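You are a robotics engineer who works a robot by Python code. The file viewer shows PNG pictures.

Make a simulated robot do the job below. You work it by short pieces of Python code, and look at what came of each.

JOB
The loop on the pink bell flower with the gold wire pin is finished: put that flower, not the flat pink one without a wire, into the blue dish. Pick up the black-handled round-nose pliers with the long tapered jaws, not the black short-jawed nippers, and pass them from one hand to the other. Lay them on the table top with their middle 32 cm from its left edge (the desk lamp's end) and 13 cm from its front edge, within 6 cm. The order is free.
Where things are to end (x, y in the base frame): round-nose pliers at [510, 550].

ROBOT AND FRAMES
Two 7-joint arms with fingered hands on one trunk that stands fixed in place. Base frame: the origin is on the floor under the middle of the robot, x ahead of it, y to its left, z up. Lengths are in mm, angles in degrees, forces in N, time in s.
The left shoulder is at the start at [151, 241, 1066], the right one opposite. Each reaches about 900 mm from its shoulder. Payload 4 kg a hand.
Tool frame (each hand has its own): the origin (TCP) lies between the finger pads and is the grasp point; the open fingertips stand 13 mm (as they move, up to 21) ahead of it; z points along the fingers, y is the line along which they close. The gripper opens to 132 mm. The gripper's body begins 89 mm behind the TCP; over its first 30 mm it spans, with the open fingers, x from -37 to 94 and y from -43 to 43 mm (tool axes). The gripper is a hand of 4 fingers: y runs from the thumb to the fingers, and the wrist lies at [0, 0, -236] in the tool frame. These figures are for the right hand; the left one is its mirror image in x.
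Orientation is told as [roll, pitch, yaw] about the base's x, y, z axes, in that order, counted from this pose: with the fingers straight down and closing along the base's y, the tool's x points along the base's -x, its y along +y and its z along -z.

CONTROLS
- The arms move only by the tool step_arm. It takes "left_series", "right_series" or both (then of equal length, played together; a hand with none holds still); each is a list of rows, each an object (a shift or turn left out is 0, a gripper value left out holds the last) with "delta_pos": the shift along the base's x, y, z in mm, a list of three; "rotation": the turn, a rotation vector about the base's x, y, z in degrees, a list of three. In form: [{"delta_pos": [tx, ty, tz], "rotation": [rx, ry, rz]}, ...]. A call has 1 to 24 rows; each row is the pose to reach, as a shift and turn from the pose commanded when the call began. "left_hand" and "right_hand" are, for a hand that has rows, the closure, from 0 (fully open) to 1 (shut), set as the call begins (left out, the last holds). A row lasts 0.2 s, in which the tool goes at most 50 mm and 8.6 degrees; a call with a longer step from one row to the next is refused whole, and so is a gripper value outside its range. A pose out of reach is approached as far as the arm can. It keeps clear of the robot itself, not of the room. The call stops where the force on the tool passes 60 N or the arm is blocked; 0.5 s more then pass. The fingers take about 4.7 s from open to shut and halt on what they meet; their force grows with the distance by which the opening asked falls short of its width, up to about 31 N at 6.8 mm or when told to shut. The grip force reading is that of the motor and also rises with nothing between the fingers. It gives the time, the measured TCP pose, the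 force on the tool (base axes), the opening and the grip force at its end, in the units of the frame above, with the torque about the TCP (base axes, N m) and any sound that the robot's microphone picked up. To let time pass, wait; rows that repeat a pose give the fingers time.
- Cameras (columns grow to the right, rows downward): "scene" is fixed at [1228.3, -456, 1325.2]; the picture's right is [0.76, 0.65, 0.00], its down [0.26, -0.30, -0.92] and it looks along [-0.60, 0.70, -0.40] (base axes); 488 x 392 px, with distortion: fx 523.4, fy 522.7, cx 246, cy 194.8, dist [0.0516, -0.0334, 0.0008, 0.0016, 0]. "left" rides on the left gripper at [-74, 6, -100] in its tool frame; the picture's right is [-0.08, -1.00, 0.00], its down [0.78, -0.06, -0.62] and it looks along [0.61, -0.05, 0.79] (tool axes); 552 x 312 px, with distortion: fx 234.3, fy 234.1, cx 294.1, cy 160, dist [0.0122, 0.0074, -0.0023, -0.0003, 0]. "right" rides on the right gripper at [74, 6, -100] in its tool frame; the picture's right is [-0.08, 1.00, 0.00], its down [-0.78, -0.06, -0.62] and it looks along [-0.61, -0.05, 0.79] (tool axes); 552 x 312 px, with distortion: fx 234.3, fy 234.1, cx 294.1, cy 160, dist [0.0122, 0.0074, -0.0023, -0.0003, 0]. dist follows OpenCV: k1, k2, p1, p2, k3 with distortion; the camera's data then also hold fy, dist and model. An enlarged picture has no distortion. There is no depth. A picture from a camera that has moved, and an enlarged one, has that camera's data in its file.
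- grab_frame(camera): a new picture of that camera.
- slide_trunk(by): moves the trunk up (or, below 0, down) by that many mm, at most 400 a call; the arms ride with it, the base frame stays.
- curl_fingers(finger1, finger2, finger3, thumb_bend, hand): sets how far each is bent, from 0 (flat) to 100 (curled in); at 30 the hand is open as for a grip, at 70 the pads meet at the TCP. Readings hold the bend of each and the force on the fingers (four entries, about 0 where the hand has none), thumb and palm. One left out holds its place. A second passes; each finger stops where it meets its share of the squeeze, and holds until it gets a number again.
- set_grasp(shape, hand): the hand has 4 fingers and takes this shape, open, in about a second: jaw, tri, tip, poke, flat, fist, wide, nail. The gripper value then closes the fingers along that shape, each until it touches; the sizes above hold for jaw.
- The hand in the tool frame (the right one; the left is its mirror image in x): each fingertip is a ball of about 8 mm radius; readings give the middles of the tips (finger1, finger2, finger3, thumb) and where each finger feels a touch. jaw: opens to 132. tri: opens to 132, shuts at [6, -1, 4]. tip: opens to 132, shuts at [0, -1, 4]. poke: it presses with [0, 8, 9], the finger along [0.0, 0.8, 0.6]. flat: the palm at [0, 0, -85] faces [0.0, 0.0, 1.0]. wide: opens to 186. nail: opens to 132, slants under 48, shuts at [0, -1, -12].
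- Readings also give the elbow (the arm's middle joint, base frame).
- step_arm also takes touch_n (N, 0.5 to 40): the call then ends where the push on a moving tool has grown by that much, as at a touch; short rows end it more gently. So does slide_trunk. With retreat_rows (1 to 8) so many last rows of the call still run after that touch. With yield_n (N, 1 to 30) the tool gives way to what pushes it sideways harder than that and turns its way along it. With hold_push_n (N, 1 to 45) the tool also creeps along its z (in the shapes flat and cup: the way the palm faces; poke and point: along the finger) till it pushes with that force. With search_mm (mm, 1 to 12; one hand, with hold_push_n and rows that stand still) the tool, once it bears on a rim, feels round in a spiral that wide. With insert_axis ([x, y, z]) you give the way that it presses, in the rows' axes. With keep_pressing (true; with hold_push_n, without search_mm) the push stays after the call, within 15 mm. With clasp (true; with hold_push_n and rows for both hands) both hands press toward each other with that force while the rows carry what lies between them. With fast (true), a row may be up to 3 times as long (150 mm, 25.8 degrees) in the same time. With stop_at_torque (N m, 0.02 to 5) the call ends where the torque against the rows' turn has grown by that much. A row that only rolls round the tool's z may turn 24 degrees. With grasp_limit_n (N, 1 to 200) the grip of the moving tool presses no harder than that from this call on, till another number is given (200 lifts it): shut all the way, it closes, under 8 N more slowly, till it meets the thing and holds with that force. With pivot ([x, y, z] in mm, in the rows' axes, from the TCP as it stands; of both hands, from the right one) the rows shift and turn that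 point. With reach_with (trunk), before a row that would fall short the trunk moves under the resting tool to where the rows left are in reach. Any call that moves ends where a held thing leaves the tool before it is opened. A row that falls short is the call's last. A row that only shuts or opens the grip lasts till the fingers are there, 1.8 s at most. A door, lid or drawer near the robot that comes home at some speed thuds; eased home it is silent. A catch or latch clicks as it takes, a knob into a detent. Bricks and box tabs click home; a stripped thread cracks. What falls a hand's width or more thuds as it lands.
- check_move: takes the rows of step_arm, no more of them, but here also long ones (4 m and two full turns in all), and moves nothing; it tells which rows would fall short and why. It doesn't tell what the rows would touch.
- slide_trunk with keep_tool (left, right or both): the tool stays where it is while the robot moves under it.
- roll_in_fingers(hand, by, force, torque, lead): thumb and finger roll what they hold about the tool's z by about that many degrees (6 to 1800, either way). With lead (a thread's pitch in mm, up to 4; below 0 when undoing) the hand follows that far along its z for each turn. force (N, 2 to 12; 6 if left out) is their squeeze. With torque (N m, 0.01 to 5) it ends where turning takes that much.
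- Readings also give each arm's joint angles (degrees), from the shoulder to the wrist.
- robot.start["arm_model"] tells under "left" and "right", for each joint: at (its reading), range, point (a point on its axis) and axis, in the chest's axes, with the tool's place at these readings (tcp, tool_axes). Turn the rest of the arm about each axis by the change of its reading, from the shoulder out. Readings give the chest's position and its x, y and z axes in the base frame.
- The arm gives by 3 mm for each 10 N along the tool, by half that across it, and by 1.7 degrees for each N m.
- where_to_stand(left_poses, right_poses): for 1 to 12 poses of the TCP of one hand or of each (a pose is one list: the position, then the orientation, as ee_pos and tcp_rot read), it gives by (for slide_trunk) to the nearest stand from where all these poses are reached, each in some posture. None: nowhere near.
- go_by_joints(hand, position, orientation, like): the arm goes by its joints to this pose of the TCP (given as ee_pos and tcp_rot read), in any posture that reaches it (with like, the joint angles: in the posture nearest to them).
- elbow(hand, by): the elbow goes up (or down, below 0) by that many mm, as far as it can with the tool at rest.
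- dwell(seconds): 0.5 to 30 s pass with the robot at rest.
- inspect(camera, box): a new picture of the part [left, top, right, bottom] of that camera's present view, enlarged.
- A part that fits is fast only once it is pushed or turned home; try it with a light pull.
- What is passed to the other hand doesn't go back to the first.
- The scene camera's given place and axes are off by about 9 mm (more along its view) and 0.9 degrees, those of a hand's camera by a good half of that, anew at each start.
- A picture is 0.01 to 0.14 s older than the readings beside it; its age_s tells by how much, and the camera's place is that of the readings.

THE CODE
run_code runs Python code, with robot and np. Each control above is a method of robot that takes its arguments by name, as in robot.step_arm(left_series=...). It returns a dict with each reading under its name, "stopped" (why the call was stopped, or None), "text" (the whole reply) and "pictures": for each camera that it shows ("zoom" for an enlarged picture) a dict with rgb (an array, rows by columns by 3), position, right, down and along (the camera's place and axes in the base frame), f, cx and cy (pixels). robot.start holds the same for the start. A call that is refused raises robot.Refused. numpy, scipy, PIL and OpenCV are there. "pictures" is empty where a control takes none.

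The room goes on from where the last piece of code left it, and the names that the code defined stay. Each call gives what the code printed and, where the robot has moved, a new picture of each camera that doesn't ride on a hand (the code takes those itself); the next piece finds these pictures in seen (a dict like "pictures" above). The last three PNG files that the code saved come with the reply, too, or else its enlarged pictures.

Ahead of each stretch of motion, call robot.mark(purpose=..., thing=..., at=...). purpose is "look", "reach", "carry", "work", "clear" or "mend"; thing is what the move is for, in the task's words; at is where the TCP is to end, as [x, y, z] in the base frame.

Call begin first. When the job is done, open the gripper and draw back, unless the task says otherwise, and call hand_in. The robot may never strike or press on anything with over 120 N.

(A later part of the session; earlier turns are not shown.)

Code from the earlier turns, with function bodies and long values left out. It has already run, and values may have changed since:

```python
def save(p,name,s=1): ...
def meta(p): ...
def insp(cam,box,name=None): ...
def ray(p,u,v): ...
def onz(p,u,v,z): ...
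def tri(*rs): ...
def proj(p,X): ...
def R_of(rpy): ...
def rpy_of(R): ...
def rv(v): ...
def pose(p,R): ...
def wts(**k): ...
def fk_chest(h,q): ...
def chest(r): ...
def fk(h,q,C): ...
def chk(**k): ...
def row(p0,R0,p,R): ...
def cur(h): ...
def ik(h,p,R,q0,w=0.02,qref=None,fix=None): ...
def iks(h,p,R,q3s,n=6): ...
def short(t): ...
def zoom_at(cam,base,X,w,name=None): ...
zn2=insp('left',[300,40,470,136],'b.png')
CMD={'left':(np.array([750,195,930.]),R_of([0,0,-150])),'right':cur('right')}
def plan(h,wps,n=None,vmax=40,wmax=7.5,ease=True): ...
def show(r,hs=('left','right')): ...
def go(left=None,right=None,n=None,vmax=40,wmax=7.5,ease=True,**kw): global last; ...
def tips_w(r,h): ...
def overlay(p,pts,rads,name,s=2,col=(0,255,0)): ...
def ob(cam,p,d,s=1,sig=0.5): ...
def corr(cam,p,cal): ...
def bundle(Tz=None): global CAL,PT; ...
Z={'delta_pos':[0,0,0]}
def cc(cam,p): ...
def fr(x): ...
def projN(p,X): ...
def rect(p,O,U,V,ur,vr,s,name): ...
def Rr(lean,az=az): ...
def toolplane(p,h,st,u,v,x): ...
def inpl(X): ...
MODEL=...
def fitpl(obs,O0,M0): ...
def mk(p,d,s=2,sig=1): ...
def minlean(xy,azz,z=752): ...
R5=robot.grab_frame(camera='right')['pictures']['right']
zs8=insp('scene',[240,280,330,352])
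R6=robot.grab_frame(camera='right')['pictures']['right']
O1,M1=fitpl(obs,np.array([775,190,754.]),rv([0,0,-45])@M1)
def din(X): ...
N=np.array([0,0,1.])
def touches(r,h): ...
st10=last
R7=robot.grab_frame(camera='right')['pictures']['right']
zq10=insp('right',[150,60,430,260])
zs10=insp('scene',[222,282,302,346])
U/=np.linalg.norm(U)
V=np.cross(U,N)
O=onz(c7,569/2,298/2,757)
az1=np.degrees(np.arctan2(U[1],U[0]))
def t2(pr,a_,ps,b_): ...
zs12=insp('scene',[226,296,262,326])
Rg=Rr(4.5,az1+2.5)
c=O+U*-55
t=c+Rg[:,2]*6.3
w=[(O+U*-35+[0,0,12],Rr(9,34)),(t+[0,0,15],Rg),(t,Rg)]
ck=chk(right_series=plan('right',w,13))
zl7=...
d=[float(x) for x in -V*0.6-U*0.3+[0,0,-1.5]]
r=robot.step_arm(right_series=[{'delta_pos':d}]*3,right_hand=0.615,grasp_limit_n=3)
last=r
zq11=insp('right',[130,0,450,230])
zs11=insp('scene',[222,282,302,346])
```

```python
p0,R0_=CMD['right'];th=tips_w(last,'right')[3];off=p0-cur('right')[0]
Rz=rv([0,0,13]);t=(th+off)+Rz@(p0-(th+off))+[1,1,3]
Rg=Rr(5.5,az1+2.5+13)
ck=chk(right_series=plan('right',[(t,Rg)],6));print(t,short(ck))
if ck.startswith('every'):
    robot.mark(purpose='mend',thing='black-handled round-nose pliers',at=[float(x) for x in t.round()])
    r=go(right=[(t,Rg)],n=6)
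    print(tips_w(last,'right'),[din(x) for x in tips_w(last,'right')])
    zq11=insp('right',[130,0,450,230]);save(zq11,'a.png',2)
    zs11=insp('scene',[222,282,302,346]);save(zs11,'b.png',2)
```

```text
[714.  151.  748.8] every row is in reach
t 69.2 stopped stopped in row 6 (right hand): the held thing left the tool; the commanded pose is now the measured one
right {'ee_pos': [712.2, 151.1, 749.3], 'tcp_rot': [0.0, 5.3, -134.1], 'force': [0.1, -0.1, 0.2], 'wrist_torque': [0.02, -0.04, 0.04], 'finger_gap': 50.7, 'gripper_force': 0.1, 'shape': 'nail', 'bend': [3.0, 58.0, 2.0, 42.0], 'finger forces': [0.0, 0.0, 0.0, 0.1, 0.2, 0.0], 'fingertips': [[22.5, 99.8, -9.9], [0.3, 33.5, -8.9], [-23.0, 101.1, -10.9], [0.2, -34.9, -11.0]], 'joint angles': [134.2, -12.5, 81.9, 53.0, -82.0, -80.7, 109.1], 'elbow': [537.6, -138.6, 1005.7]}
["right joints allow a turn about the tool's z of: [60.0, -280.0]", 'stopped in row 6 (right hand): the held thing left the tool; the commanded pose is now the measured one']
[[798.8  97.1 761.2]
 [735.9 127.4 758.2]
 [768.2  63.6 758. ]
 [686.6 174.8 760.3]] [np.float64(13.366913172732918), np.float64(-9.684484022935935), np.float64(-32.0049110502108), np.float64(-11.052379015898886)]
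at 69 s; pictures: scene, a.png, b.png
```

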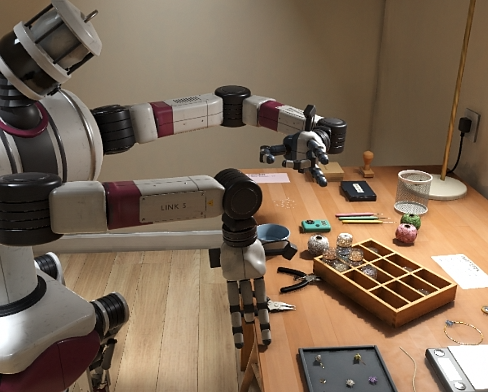

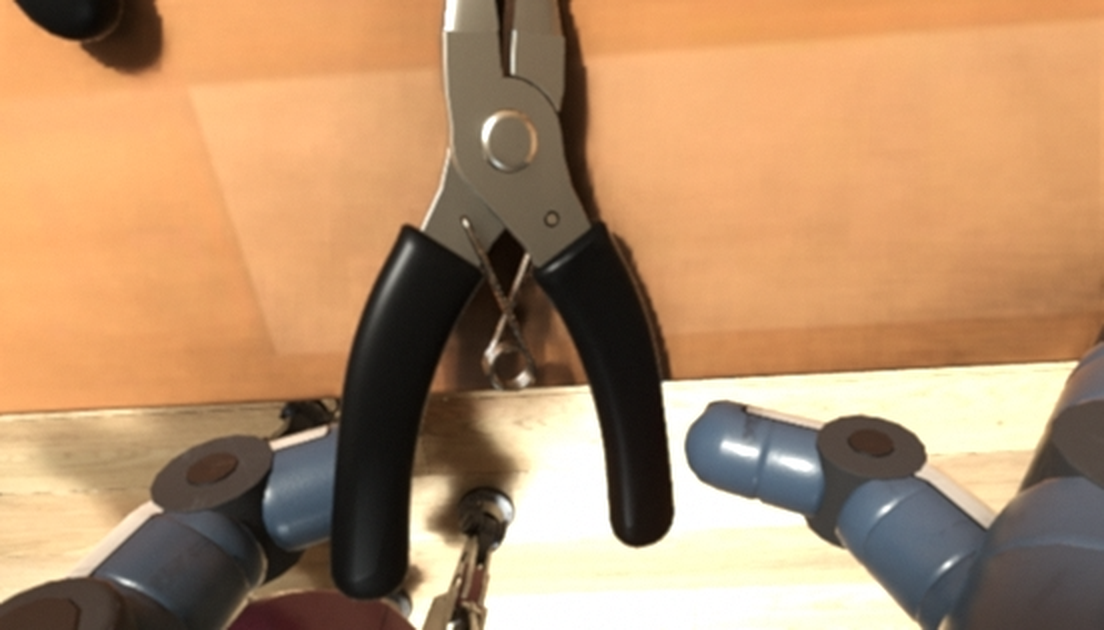

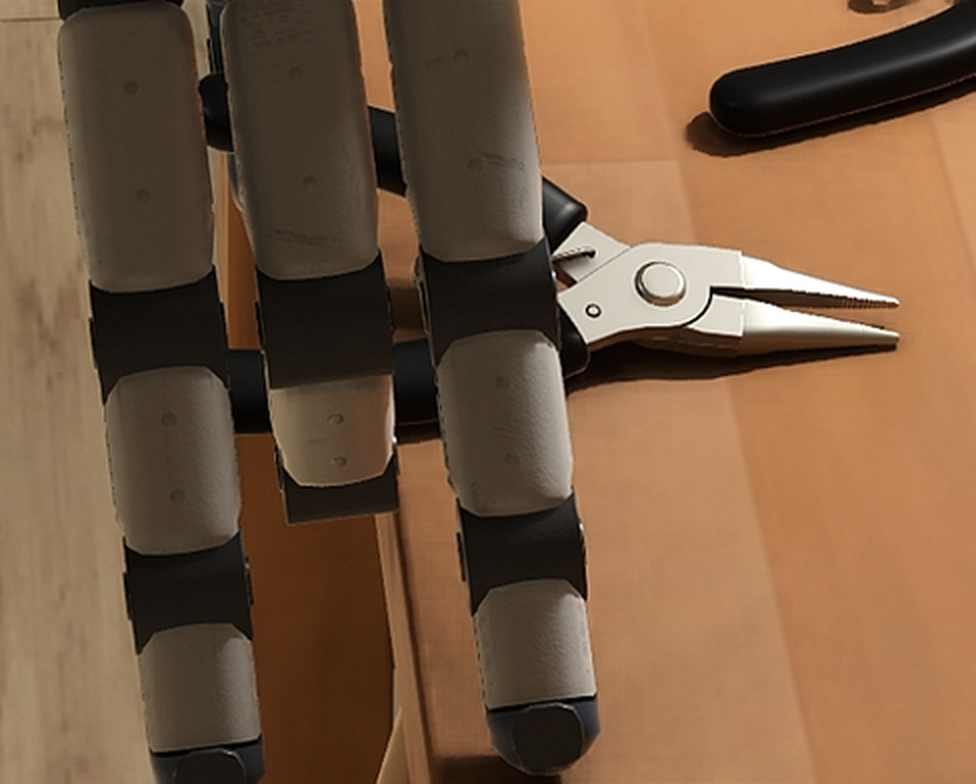

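```python
for cl_,dz in ((0.58,-1),(0.55,-1),(0.52,0),(0.48,0)):
    r=robot.step_arm(right_series=[{'delta_pos':[0,0,dz]}],right_hand=cl_);last=r
    print(r['time'],r['right_ee_pos'],r['right_finger_gap'],r['right_finger forces'],r['right_fingertips'],r.get('right_touch'),r['stopped'])
CMD['right']=cur('right');st12=last
zq12=insp('right',[130,0,450,230]);save(zq12,'a.png',2)
zs12=insp('scene',[222,282,302,346]);save(zs12,'b.png',2)
```

```text
69.7 [712.2, 151.0, 749.3] 53.6 [0.0, 0.1, 0.0, 0.1, 0.1, 0.0] [[22.5, 99.8, -9.9], [-0.4, 36.2, -5.8], [-23.1, 101.6, -11.4], [-0.6, -36.7, -9.1]] None None
70.4 [713.4, 151.3, 748.6] 58.4 [0.1, 0.1, 0.0, 0.1, 0.0, 0.0] [[22.5, 98.6, -9.0], [0.2, 38.0, -2.9], [-23.1, 101.6, -11.4], [0.0, -40.1, -4.5]] None None
70.9 [713.3, 151.4, 748.5] 62.2 [0.0, 0.0, 0.1, 0.0, 0.1, 0.0] [[22.7, 102.3, -12.2], [-0.4, 39.2, 0.2], [-23.1, 101.6, -11.4], [0.3, -40.9, -2.2]] None None
71.5 [713.3, 151.3, 748.6] 67.5 [0.1, 0.3, 0.1, 0.0, 0.4, 0.0] [[23.3, 102.9, -12.0], [0.0, 41.9, 3.3], [-23.1, 101.6, -11.4], [0.6, -43.8, 0.5]] None None
at 72 s; pictures: scene, a.png, b.png
```

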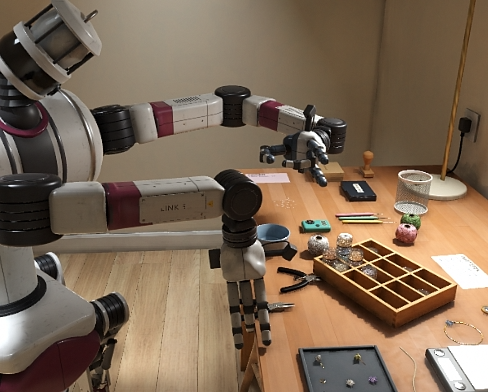

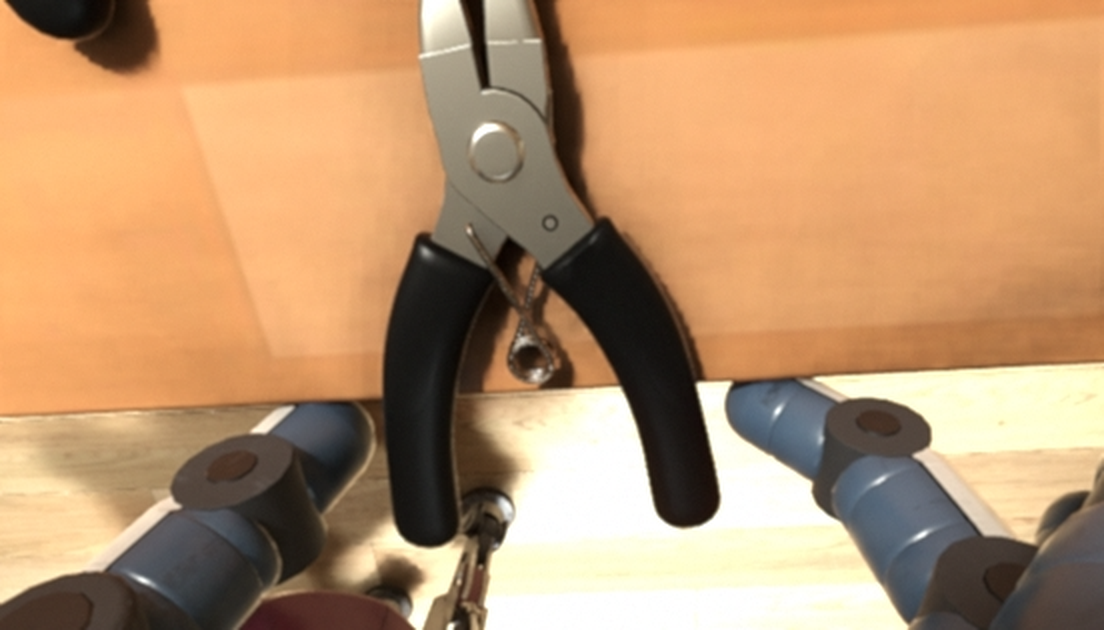

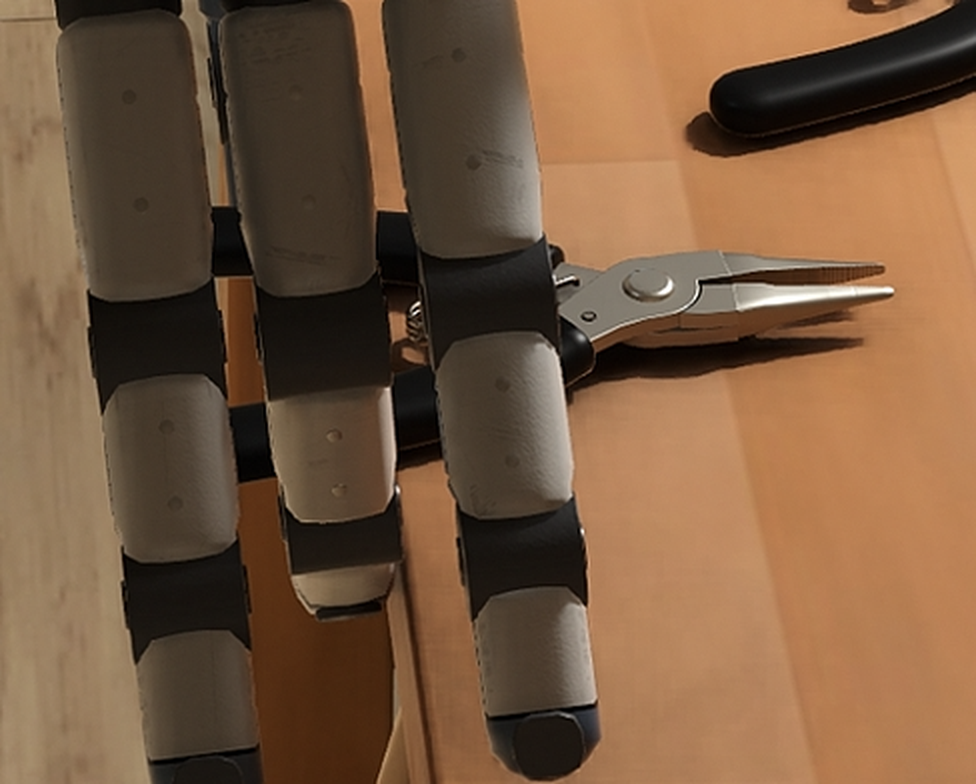

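```python
obs=mk(cc('right',zq12),{'piv':(496,151),'riv':(550,223),'spr':(470,229),'coil':(531,359),'hA':(426,516),'hB':(685,497)})+mk(cc('scene',zs12),{'tipA':(882,268),'tipB':(890,291),'piv':(647,283),'riv':(588,316)})
O1,M1=fitpl(obs,np.array([750,188,754.]),rv([0,0,10])@M1);print(O1,M1.round(3).T.tolist())
for k in MODEL: X=O1+M1@np.array(MODEL[k]);print(k,X,din(X))
O=O1.copy();U=M1[:,0].copy();U[2]=0;U/=np.linalg.norm(U);V=np.cross(U,N);O[2]=754.2
az1=np.degrees(np.arctan2(U[1],U[0]));print(az1,inpl(tips_w(last,'right')))
overlay(cc('scene',zs12),[O1+M1@np.array([u,v,0]) for u,v in((-67.5,25.8),(-67.5,-25.8),(-60,25),(-60,-25),(-42,21.8),(-42,-21.8))],[5.4]*6,'a.png')
```

```text
res [0.3 0.1 0.6 0.3 0.4 0.4 0.3 0.2 0.3 0.4]
[749.  188.1 755.9] [[0.676, 0.736, 0.049], [0.736, -0.677, 0.005], [-0.037, -0.033, 0.999]]
hA [684.4 155.9 752.4] -25.94528191949773
hB [722.4 121.  752.7] -23.769551516597403
tipA [771.4 217.3 757.7] 78.98798186748252
tipB [776.1 212.9 757.7] 79.25783990195073
piv [748.9 188.  759.3] 42.33254003398232
riv [746.5 176.2 758.3] 32.340347067546304
spr [737.6 184.9 755.7] 32.14041451266863
coil [726.7 163.9 755. ] 9.635105313824527
47.430258668986134 [[-31.9 102.1   8.3]
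 [-52.1  40.5  -9. ]
 [-78.   99.6   3.4]
 [-49.5 -45.1  -6. ]]
at 72 s; pictures: a.png
```

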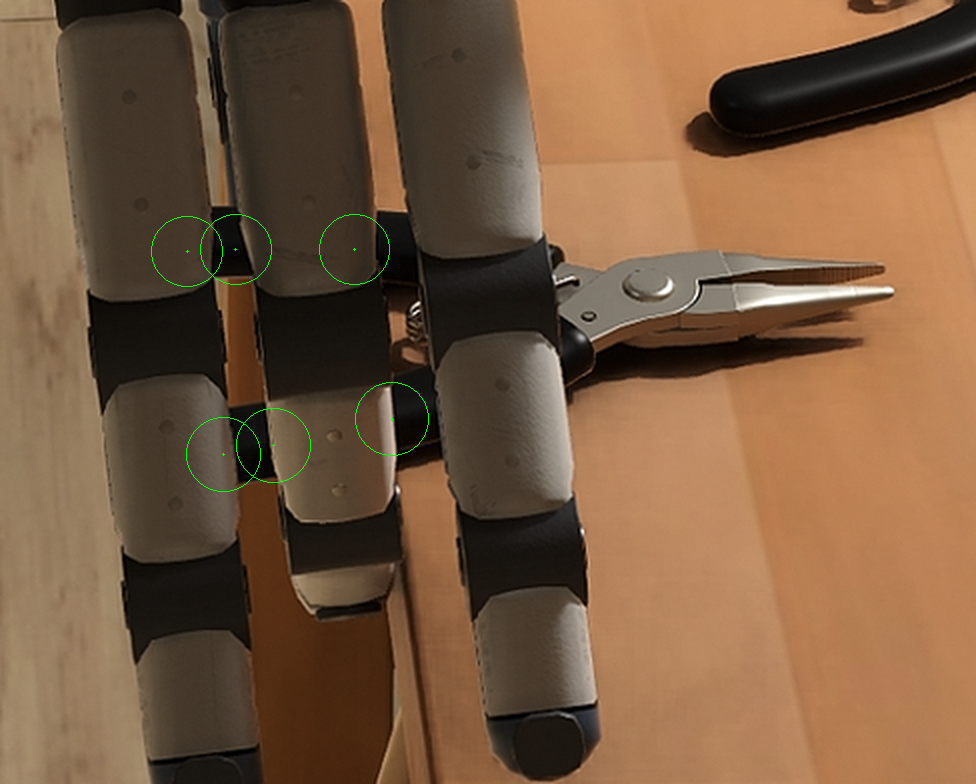

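```python
Rg=Rr(5.5,az1-0.5);c=O+U*-54;c[2]=753.7;t=c+Rg[:,2]*5+V*0.7
robot.mark(purpose='mend',thing='black-handled round-nose pliers',at=[float(x) for x in t.round()])
print(t,short(chk(right_series=[row(*CMD['right'],t,Rg)])))
r=go(right=[(t-U*1,Rg)],n=3)
r=robot.set_grasp(shape='tip',hand='right');last=r
e=t-U*1-cur('right')[0];print('err',e)
r=go(right=[(t+e*.7,Rg)],n=11,ease=False,right_hand=0.49,grasp_limit_n=10)
print(inpl(tips_w(last,'right')))
```

```text
[713.3 148.2 748.7] every row is in reach
t 72.3 stopped None
right {'ee_pos': [712.8, 147.3, 747.9], 'tcp_rot': [0.1, 5.3, -133.1], 'force': [-0.2, 0.4, 0.2], 'wrist_torque': [0.01, -0.06, 0.02], 'finger_gap': 68.1, 'gripper_force': 0.0, 'shape': 'nail', 'bend': [1.0, 50.0, 2.0, 45.0], 'finger forces': [0.0, 0.0, 0.0, 0.1, 0.1, 0.0], 'fingertips': [[23.3, 102.9, -12.0], [0.0, 41.9, 3.3], [-23.1, 101.6, -11.4], [0.6, -43.8, 0.5]], 'joint angles': [134.3, -11.5, 81.6, 54.7, -81.9, -80.3, 108.7], 'elbow': [537.0, -144.3, 1003.6]}
["right joints allow a turn about the tool's z of: [60.0, -280.0]"]
err [-0.3  0.3  0.9]
t 77.1 stopped None
right {'ee_pos': [713.5, 149.2, 747.5], 'tcp_rot': [0.0, 5.3, -133.1], 'force': [0.7, -0.9, 0.2], 'wrist_torque': [0.0, -0.01, 0.04], 'finger_gap': 67.8, 'gripper_force': 0.1, 'shape': 'tip', 'bend': [2.0, 50.0, 2.0, 49.0], 'finger forces': [0.0, 0.0, 0.0, 0.1, 0.0, 0.1], 'fingertips': [[23.3, 101.4, -11.0], [0.5, 40.9, 4.8], [-22.5, 101.3, -10.9], [-0.2, -44.3, 3.7]], 'joint angles': [134.3, -11.9, 81.6, 53.8, -81.8, -80.4, 108.3], 'elbow': [539.4, -139.5, 1001.5]}
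["right joints allow a turn about the tool's z of: [60.0, -280.0]"]
[[-31.4 101.8   6.4]
 [-52.1  41.1 -11.4]
 [-77.  101.3   2.1]
 [-52.1 -44.1 -10.4]]
at 77 s; pictures: scene
```

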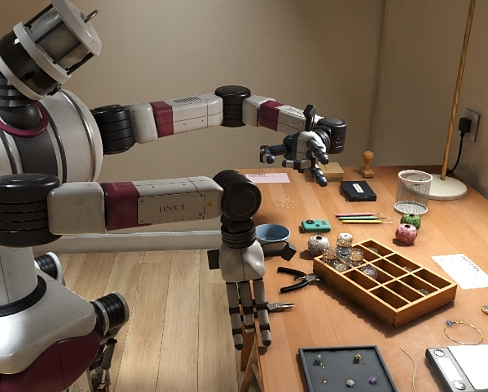

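```python
robot.mark(purpose='mend',thing='black-handled round-nose pliers',at=[714,148,758])
r=go(right=[(CMD['right'][0]+[0,0,10.6]+V*0.8-U*0.7,Rg)],n=2)
tt=inpl(tips_w(last,'right'));print(tt)
if abs(tt[1,2]+tt[3,2])/2<1.3:
    r=robot.step_arm(right_series=[Z]*4,right_hand=0.575,grasp_limit_n=4);last=r;show(r,['right'])
    print(inpl(tips_w(last,'right')),touches(last,'right'))
zq12=insp('right',[130,0,450,230]);save(zq12,'a.png',2)
zs12=insp('scene',[222,282,302,346]);save(zs12,'b.png',2)
```

```text
t 77.9 stopped None
right {'ee_pos': [713.7, 148.0, 758.4], 'tcp_rot': [0.1, 5.3, -133.1], 'force': [0.3, -0.1, -1.1], 'wrist_torque': [0.0, 0.01, -0.02], 'finger_gap': 67.8, 'gripper_force': 0.1, 'shape': 'tip', 'bend': [2.0, 50.0, 2.0, 49.0], 'finger forces': [0.0, 0.0, 0.0, 0.0, 0.1, 0.0], 'fingertips': [[23.3, 101.4, -11.0], [0.5, 40.9, 4.8], [-22.5, 101.3, -10.9], [-0.2, -44.3, 3.7]], 'joint angles': [135.4, -11.8, 81.9, 53.8, -81.0, -81.2, 108.0], 'elbow': [538.0, -144.8, 1010.2]}
["right joints allow a turn about the tool's z of: [60.0, -280.0]"]
[[-32.2 102.7  17.5]
 [-52.9  42.1  -0.5]
 [-77.8 102.2  13.2]
 [-52.9 -43.1   0.4]]
t 79.7 stopped None
right {'ee_pos': [713.7, 148.1, 758.1], 'tcp_rot': [0.1, 5.3, -133.1], 'force': [0.1, 0.3, -0.3], 'mean force': [-0.05, -0.16, -0.09], 'wrist_torque': [-0.02, -0.03, 0.0], 'finger_gap': 52.8, 'gripper_force': 1.0, 'shape': 'tip', 'bend': [6.0, 55.0, 5.0, 53.0], 'finger forces': [0.1, 1.1, 0.0, 0.0, 1.2, 0.0], 'fingertips': [[22.6, 97.3, -8.3], [0.0, 33.0, 5.1], [-22.8, 96.8, -7.5], [0.0, -36.9, 3.1]], 'touch': [None, [-0.7, 27.2, 4.4], None, [-0.7, -28.2, 5.6]], 'joint angles': [135.3, -11.8, 81.9, 53.8, -81.0, -81.2, 108.0], 'elbow': [538.0, -144.8, 1010.2]}
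["right joints allow a turn about the tool's z of: [60.0, -280.0]"]
[[-32.5  98.6  14.4]
 [-53.2  34.1  -1.1]
 [-77.6  97.6   9.4]
 [-52.7 -35.8   0.7]] [None, array([-53.9,  28.3,  -0.5]), None, array([-53.3, -27.1,  -1.8])]
at 80 s; pictures: scene, a.png, b.png
```

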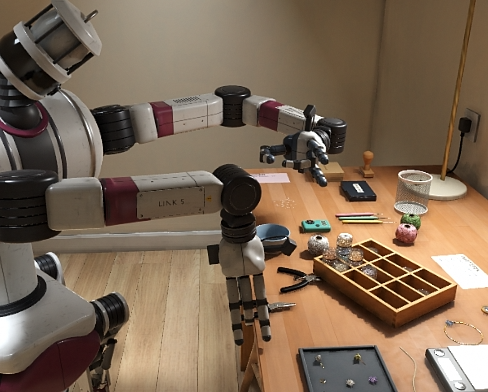

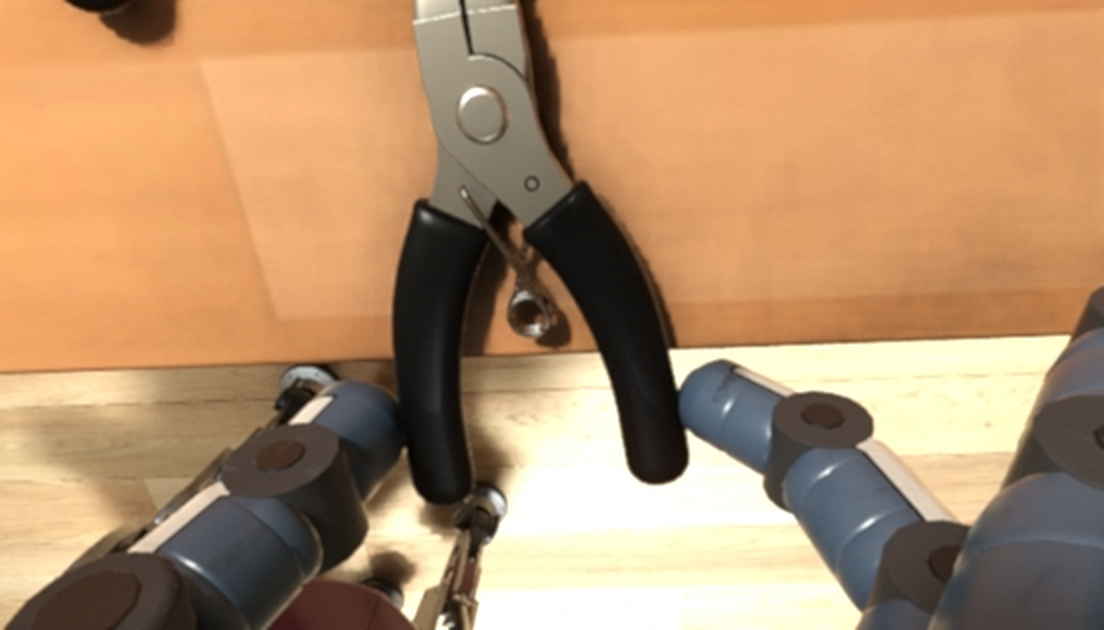

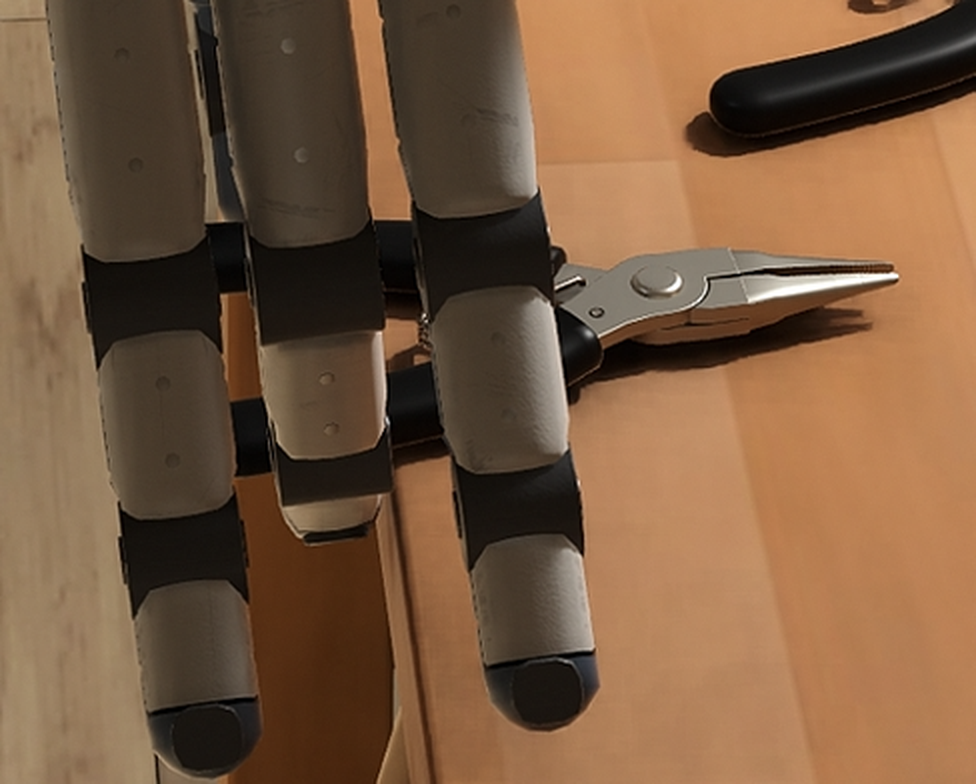

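```python
p0=CMD['right'][0]
w=[(p0+[0,0,9]+U*1,Rr(6,az1-0.5)),(p0+[0,0,12]+U*22,Rr(10,az1-0.5))]
ck=chk(right_series=plan('right',w,8));print(short(ck))
if ck.startswith('every'):
    robot.mark(purpose='carry',thing='black-handled round-nose pliers',at=[float(x) for x in w[-1][0].round()])
    r=go(right=w,n=8)
    print(inpl(tips_w(last,'right')),touches(last,'right'))
zq12=insp('right',[130,0,450,230]);save(zq12,'a.png',2)
zs12=insp('scene',[230,275,310,339]);save(zs12,'b.png',2)
```

```text
every row is in reach
t 81.1 stopped stopped in row 6 (right hand): the held thing left the tool; the commanded pose is now the measured one
right {'ee_pos': [722.0, 156.7, 770.2], 'tcp_rot': [0.3, 8.2, -133.1], 'force': [-0.2, 0.1, 0.8], 'wrist_torque': [0.0, -0.02, 0.01], 'finger_gap': 55.6, 'gripper_force': 0.1, 'shape': 'tip', 'bend': [2.0, 53.0, 1.0, 53.0], 'finger forces': [0.0, 0.1, 0.1, 0.1, 0.0, 0.0], 'fingertips': [[23.2, 101.2, -11.1], [-0.7, 35.5, 4.9], [-23.2, 101.9, -11.1], [0.0, -36.9, 3.1]], 'joint angles': [136.4, -11.5, 82.1, 54.4, -81.4, -78.9, 108.5], 'elbow': [536.0, -145.3, 1016.8]}
["right joints allow a turn about the tool's z of: [60.0, -280.0]", 'stopped in row 6 (right hand): the held thing left the tool; the commanded pose is now the measured one']
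[[-21.  102.7  30.8]
 [-41.7  36.9  11.2]
 [-67.  103.   24.2]
 [-40.6 -35.5  12.7]] []
at 81 s; pictures: scene, a.png, b.png
```

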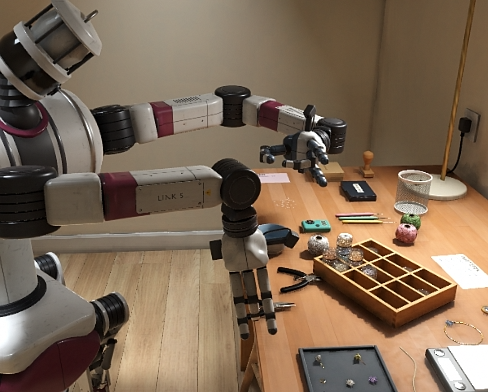

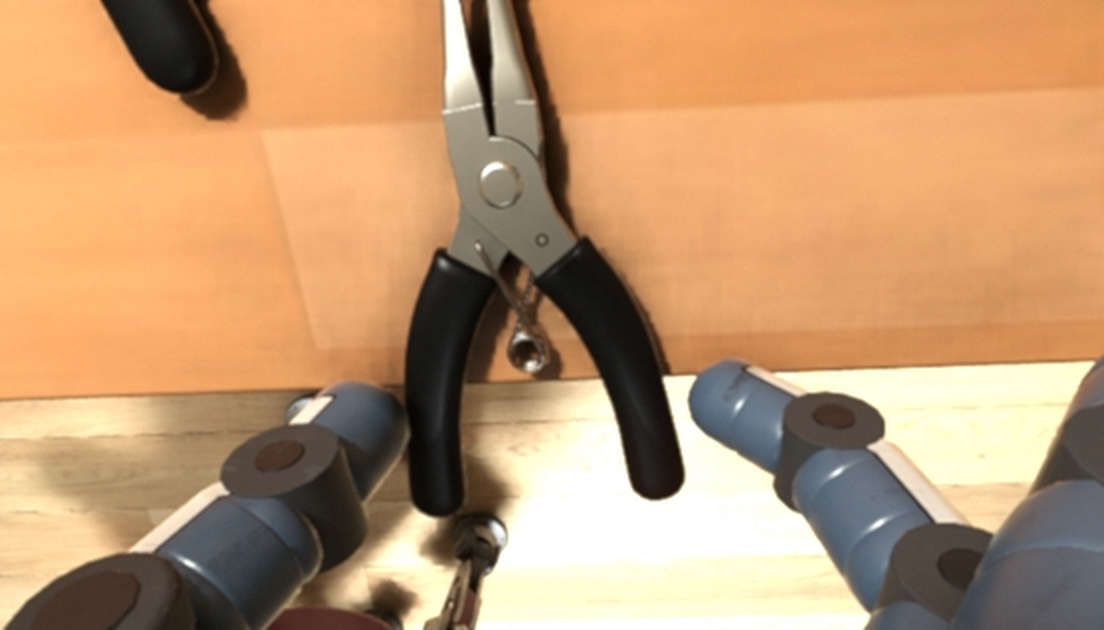

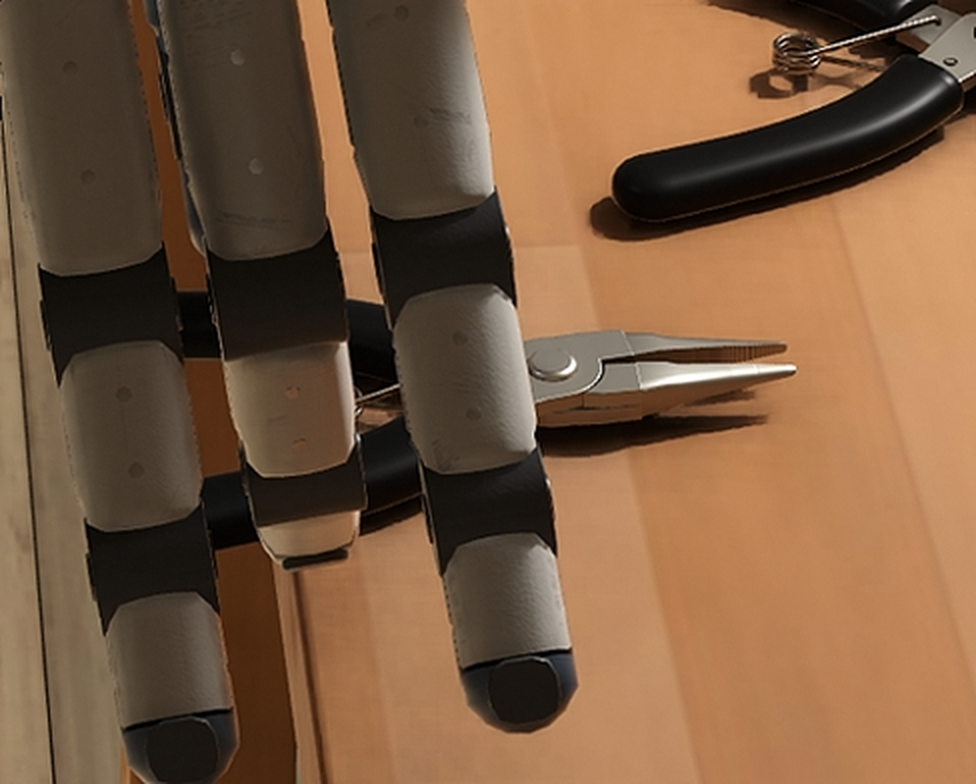

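```python
obs=mk(cc('right',zq12),{'piv':(499,184),'riv':(542,240),'spr':(479,244),'coil':(528,351),'hA':(437,492),'hB':(656,473)})+mk(cc('scene',zs12),{'tipA':(784,347),'tipB':(792,370),'piv':(551,362)})
O1,M1=fitpl(obs,O1,M1);print(O1,M1.round(3).T.tolist())
O=O1.copy();U=M1[:,0].copy();U[2]=0;U/=np.linalg.norm(U);V=np.cross(U,N);O[2]=754.2
az1=np.degrees(np.arctan2(U[1],U[0]));print(az1,din(O),O1+M1@[-53,0,0])
CMD['right']=cur('right')
Rg=rv(-U*2.3)@Rr(5.5,az1);print('y axis',Rg[:,1].round(3).tolist())
c=O+U*-53.5;t=c-Rg[:,2]*4.3+V*0.7;t[2]=756.6
w=[(t+[0,0,11],Rg),(t,Rg)]
ck=chk(right_series=plan('right',w,6));print(t,din(t),short(ck))
if ck.startswith('every') and Rg[2,1]>0:
    robot.mark(purpose='mend',thing='black-handled round-nose pliers',at=[float(x) for x in t.round()])
    r=go(right=w,n=6,right_hand=0.485,grasp_limit_n=10)
    print(inpl(tips_w(last,'right')))
zq13=insp('right',[130,0,450,230]);save(zq13,'a.png',2)
```

```text
res [0.3 0.2 0.5 0.4 0.2 0.3 0.4 0.1 0.4]
[747.3 190.2 754.9] [[0.665, 0.746, 0.042], [0.747, -0.665, -0.013], [-0.018, -0.04, 0.999]]
48.27160229273824 42.768282708224184 [712.1 150.7 752.7]
y axis [0.746, -0.665, 0.04]
[711.8 149.6 756.6] -11.025843816327589 every row is in reach
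t 82.8 stopped None
right {'ee_pos': [710.9, 148.4, 755.7], 'tcp_rot': [2.2, 5.6, -131.4], 'force': [-0.4, 0.7, 0.3], 'wrist_torque': [0.03, -0.01, 0.02], 'finger_gap': 66.6, 'gripper_force': 0.1, 'shape': 'tip', 'bend': [2.0, 50.0, 2.0, 50.0], 'finger forces': [0.1, 0.0, 0.0, 0.1, 0.1, 0.1], 'fingertips': [[23.2, 101.2, -11.1], [0.1, 41.5, 4.7], [-22.9, 101.0, -9.5], [0.0, -43.1, 2.9]], 'joint angles': [136.4, -11.8, 80.0, 56.2, -81.4, -79.9, 108.8], 'elbow': [536.7, -141.1, 1015.7]}
["right joints allow a turn about the tool's z of: [60.0, -280.0]"]
[[-33.2 101.2  18.7]
 [-54.8  42.3  -1.6]
 [-78.9 101.3  12.6]
 [-55.2 -42.3  -3. ]]
at 83 s; pictures: scene, a.png
```

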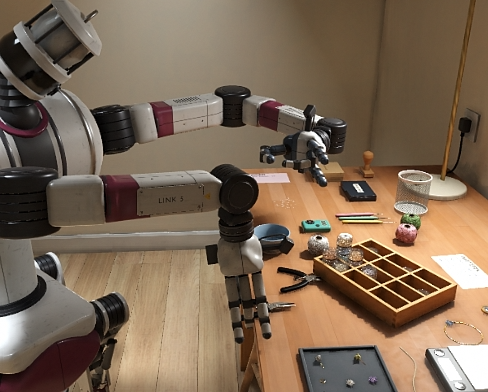

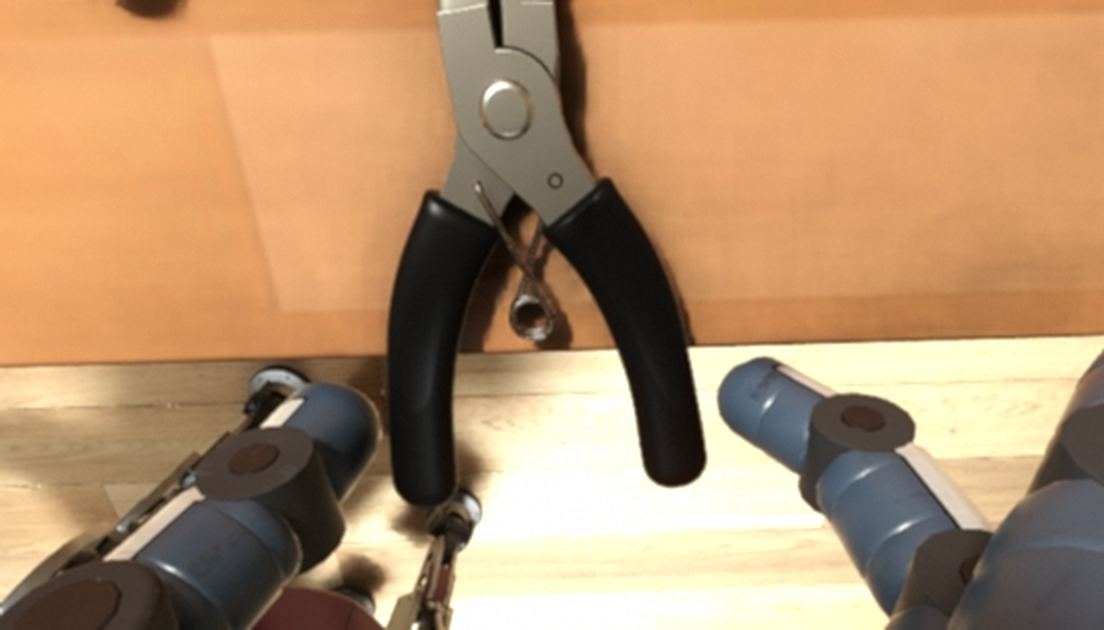

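```python
d=[float(x) for x in U*1.5]
r=robot.step_arm(right_series=[{'delta_pos':d}]*4,right_hand=0.61,grasp_limit_n=4);last=r;show(r,['right'])
CMD['right']=(CMD['right'][0]+d,CMD['right'][1])
def offs(r,h): return [None if t is None else np.array(t)-np.array(c) for t,c in zip(r.get(h+'_touch',[]),r[h+'_fingertips'])]
print(inpl(tips_w(last,'right')),touches(last,'right'),offs(last,'right'))
zq13=insp('right',[130,0,450,230]);save(zq13,'a.png',2)
```

```text
t 84.1 stopped None
right {'ee_pos': [711.8, 149.8, 755.6], 'tcp_rot': [2.2, 5.7, -131.4], 'force': [-0.7, -1.0, 0.4], 'mean force': [-0.26, 0.14, 0.28], 'wrist_torque': [0.05, -0.05, 0.0], 'finger_gap': 49.3, 'gripper_force': 1.8, 'shape': 'tip', 'bend': [9.0, 56.0, 13.0, 54.0], 'finger forces': [0.0, 1.7, 0.0, 0.0, 1.8, 0.0], 'fingertips': [[22.9, 93.5, -5.4], [-0.8, 32.3, 5.0], [-23.4, 91.3, -3.8], [-0.3, -33.7, 3.7]], 'touch': [None, [-1.3, 25.1, 3.1], None, [-0.9, -25.7, 1.5]], 'joint angles': [136.3, -12.1, 80.0, 55.6, -81.3, -79.9, 108.4], 'elbow': [535.2, -140.2, 1012.7]}
["right joints allow a turn about the tool's z of: [60.0, -280.0]", 'heard: thud']
[[-31.3  93.5  12.6]
 [-54.   32.8  -2.4]
 [-77.3  91.6   6.3]
 [-53.8 -33.2  -3.6]] [None, array([-54.7,  25.6,  -0.9]), None, array([-54.6, -25.2,  -1.2])] [None, array([-0.5, -7.2, -1.9]), None, array([-0.6,  8. , -2.2])]
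at 84 s; pictures: scene, a.png
```

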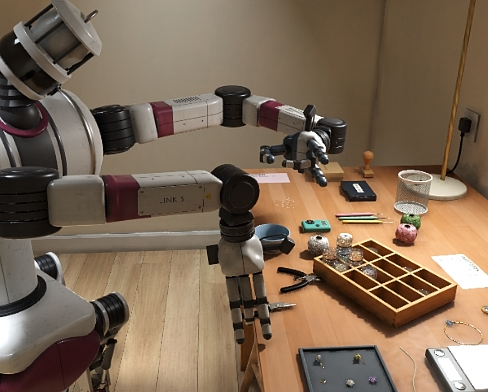

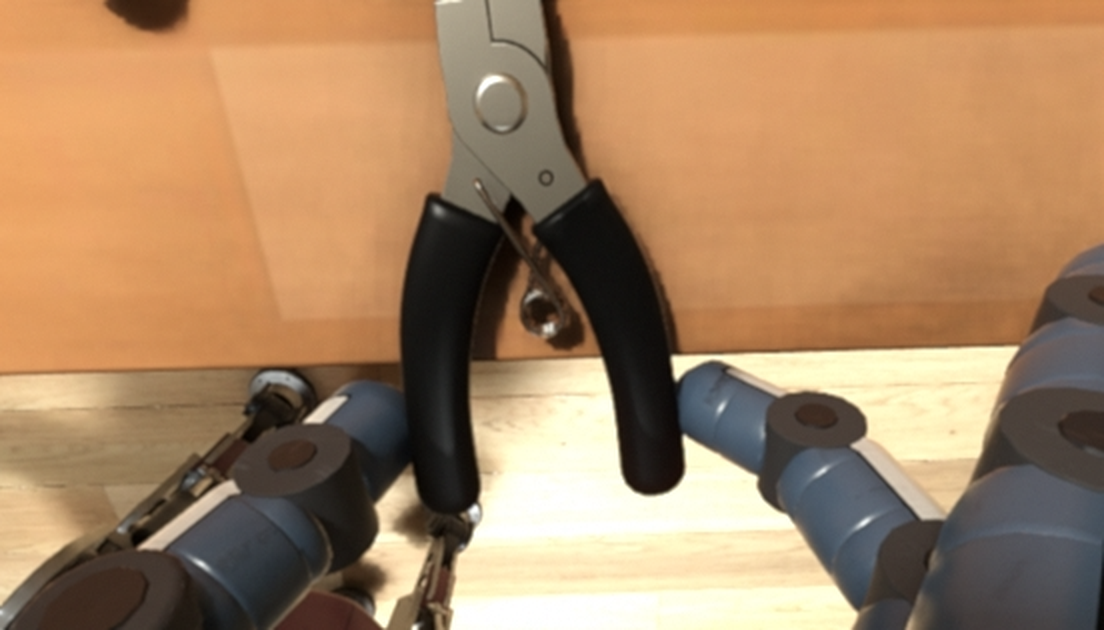

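```python
r=robot.step_arm(right_series=[Z]*3,right_hand=0.67,grasp_limit_n=6);last=r;show(r,['right'])
print(inpl(tips_w(last,'right')),touches(last,'right'),offs(last,'right'))
zq13=insp('right',[130,0,450,230]);save(zq13,'a.png',2)
zs12=insp('scene',[222,282,302,346]);save(zs12,'b.png',2)
```

```text
t 85.3 stopped None
right {'ee_pos': [711.9, 149.8, 755.6], 'tcp_rot': [2.2, 5.7, -131.4], 'force': [-0.9, -0.1, 0.2], 'mean force': [-0.3, -0.16, -0.12], 'wrist_torque': [-0.02, -0.02, -0.03], 'finger_gap': 46.4, 'gripper_force': 5.6, 'shape': 'tip', 'bend': [18.0, 56.0, 16.0, 56.0], 'finger forces': [0.0, 5.0, 0.1, 0.0, 5.1, 0.0], 'fingertips': [[22.9, 86.3, 0.8], [-0.1, 31.0, 4.6], [-23.5, 89.4, -0.8], [0.2, -33.2, 3.0]], 'touch': [None, [0.5, 24.9, 3.0], None, [0.4, -25.9, 0.9]], 'joint angles': [136.3, -12.1, 80.0, 55.5, -81.3, -79.9, 108.4], 'elbow': [535.2, -140.2, 1012.7]}
["right joints allow a turn about the tool's z of: [60.0, -280.0]"]
[[-30.7  86.6   6.2]
 [-53.3  31.6  -2. ]
 [-77.   89.9   3.3]
 [-53.3 -32.6  -2.8]] [None, array([-52.9,  25.4,  -0.6]), None, array([-53.3, -25.4,  -0.4])] [None, array([ 0.6, -6.1, -1.6]), None, array([ 0.2,  7.3, -2.1])]
at 85 s; pictures: scene, a.png, b.png
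```

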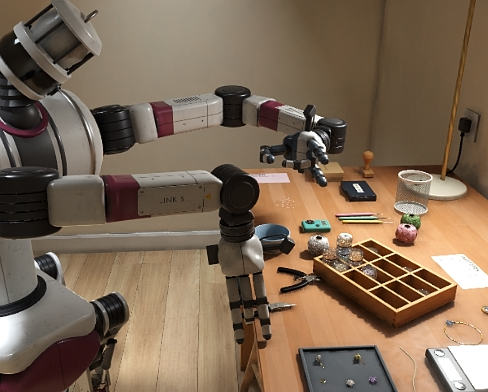

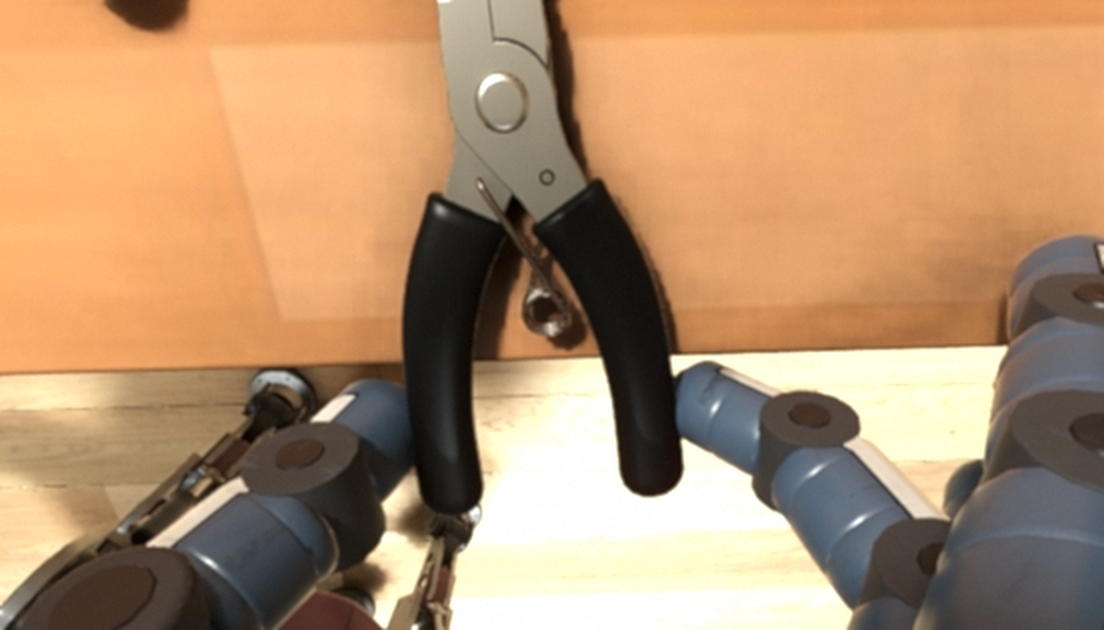

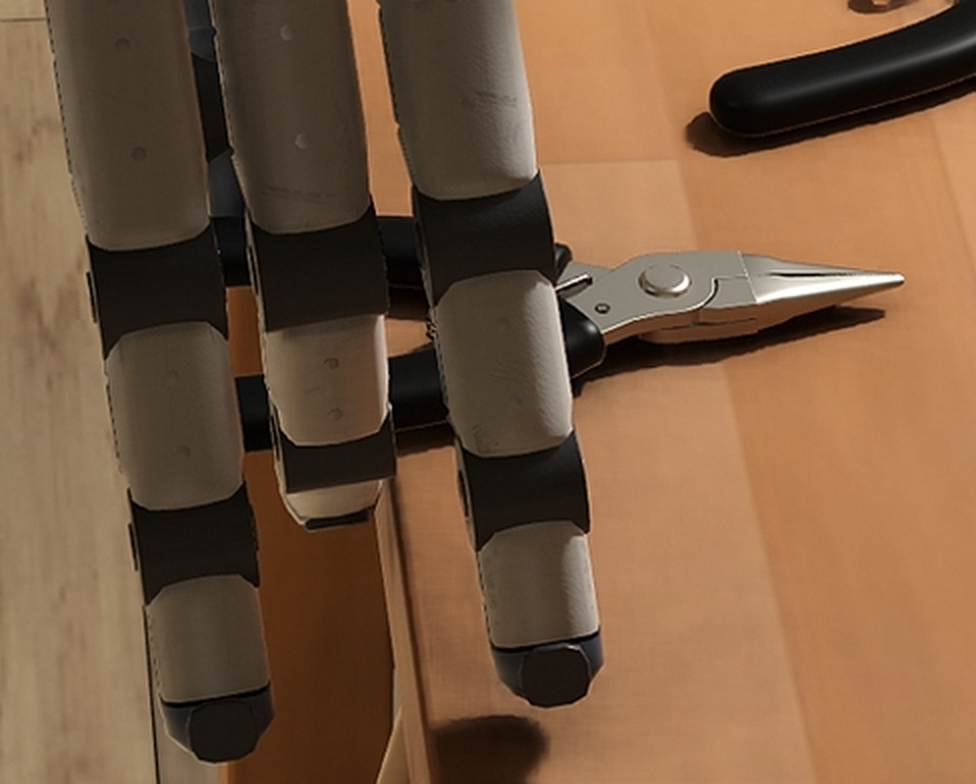

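```python
p0=CMD['right'][0]
Rx_=lambda l: rv(-U*2.3)@Rr(l,az1)
w=[(p0+[0,0,12]+U*1,Rx_(5.5)),(p0+[0,0,17]+U*24,Rx_(9))]
ck=chk(right_series=plan('right',w,7));print(short(ck))
if ck.startswith('every'):
    robot.mark(purpose='carry',thing='black-handled round-nose pliers',at=[float(x) for x in w[-1][0].round()])
    r=go(right=w,n=7)
    print(inpl(tips_w(last,'right')),touches(last,'right'),offs(last,'right'))
zq12=insp('right',[130,0,450,230]);save(zq12,'a.png',2)
zs12=insp('scene',[235,275,315,339]);save(zs12,'b.png',2)
```

```text
every row is in reach
t 87.4 stopped None
right {'ee_pos': [728.6, 167.9, 773.9], 'tcp_rot': [2.0, 8.9, -131.3], 'force': [0.7, 0.8, -0.5], 'wrist_torque': [-0.04, 0.0, -0.01], 'finger_gap': 46.4, 'gripper_force': 5.9, 'shape': 'tip', 'bend': [26.0, 56.0, 26.0, 56.0], 'finger forces': [0.0, 5.0, 0.1, 0.1, 4.8, 0.0], 'fingertips': [[22.5, 77.4, 4.4], [-0.1, 31.0, 4.6], [-23.3, 78.0, 3.0], [0.2, -33.2, 3.0]], 'touch': [None, [-0.1, 25.2, 3.1], None, [0.0, -26.3, 1.8]], 'joint angles': [133.8, -14.7, 87.3, 49.3, -88.2, -82.2, 105.8], 'elbow': [531.6, -123.4, 1005.8]}
["right joints allow a turn about the tool's z of: [60.0, -270.0]"]
[[ -6.   78.2  21.5]
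 [-28.4  32.   16.2]
 [-51.5  79.1  15.8]
 [-28.5 -32.2  15.6]] [None, array([-28.6,  26.2,  17.5]), None, array([-28.9, -25.4,  17. ])] [None, array([ 0. , -5.8, -1.5]), None, array([-0.2,  6.9, -1.2])]
at 87 s; pictures: scene, a.png, b.png
```

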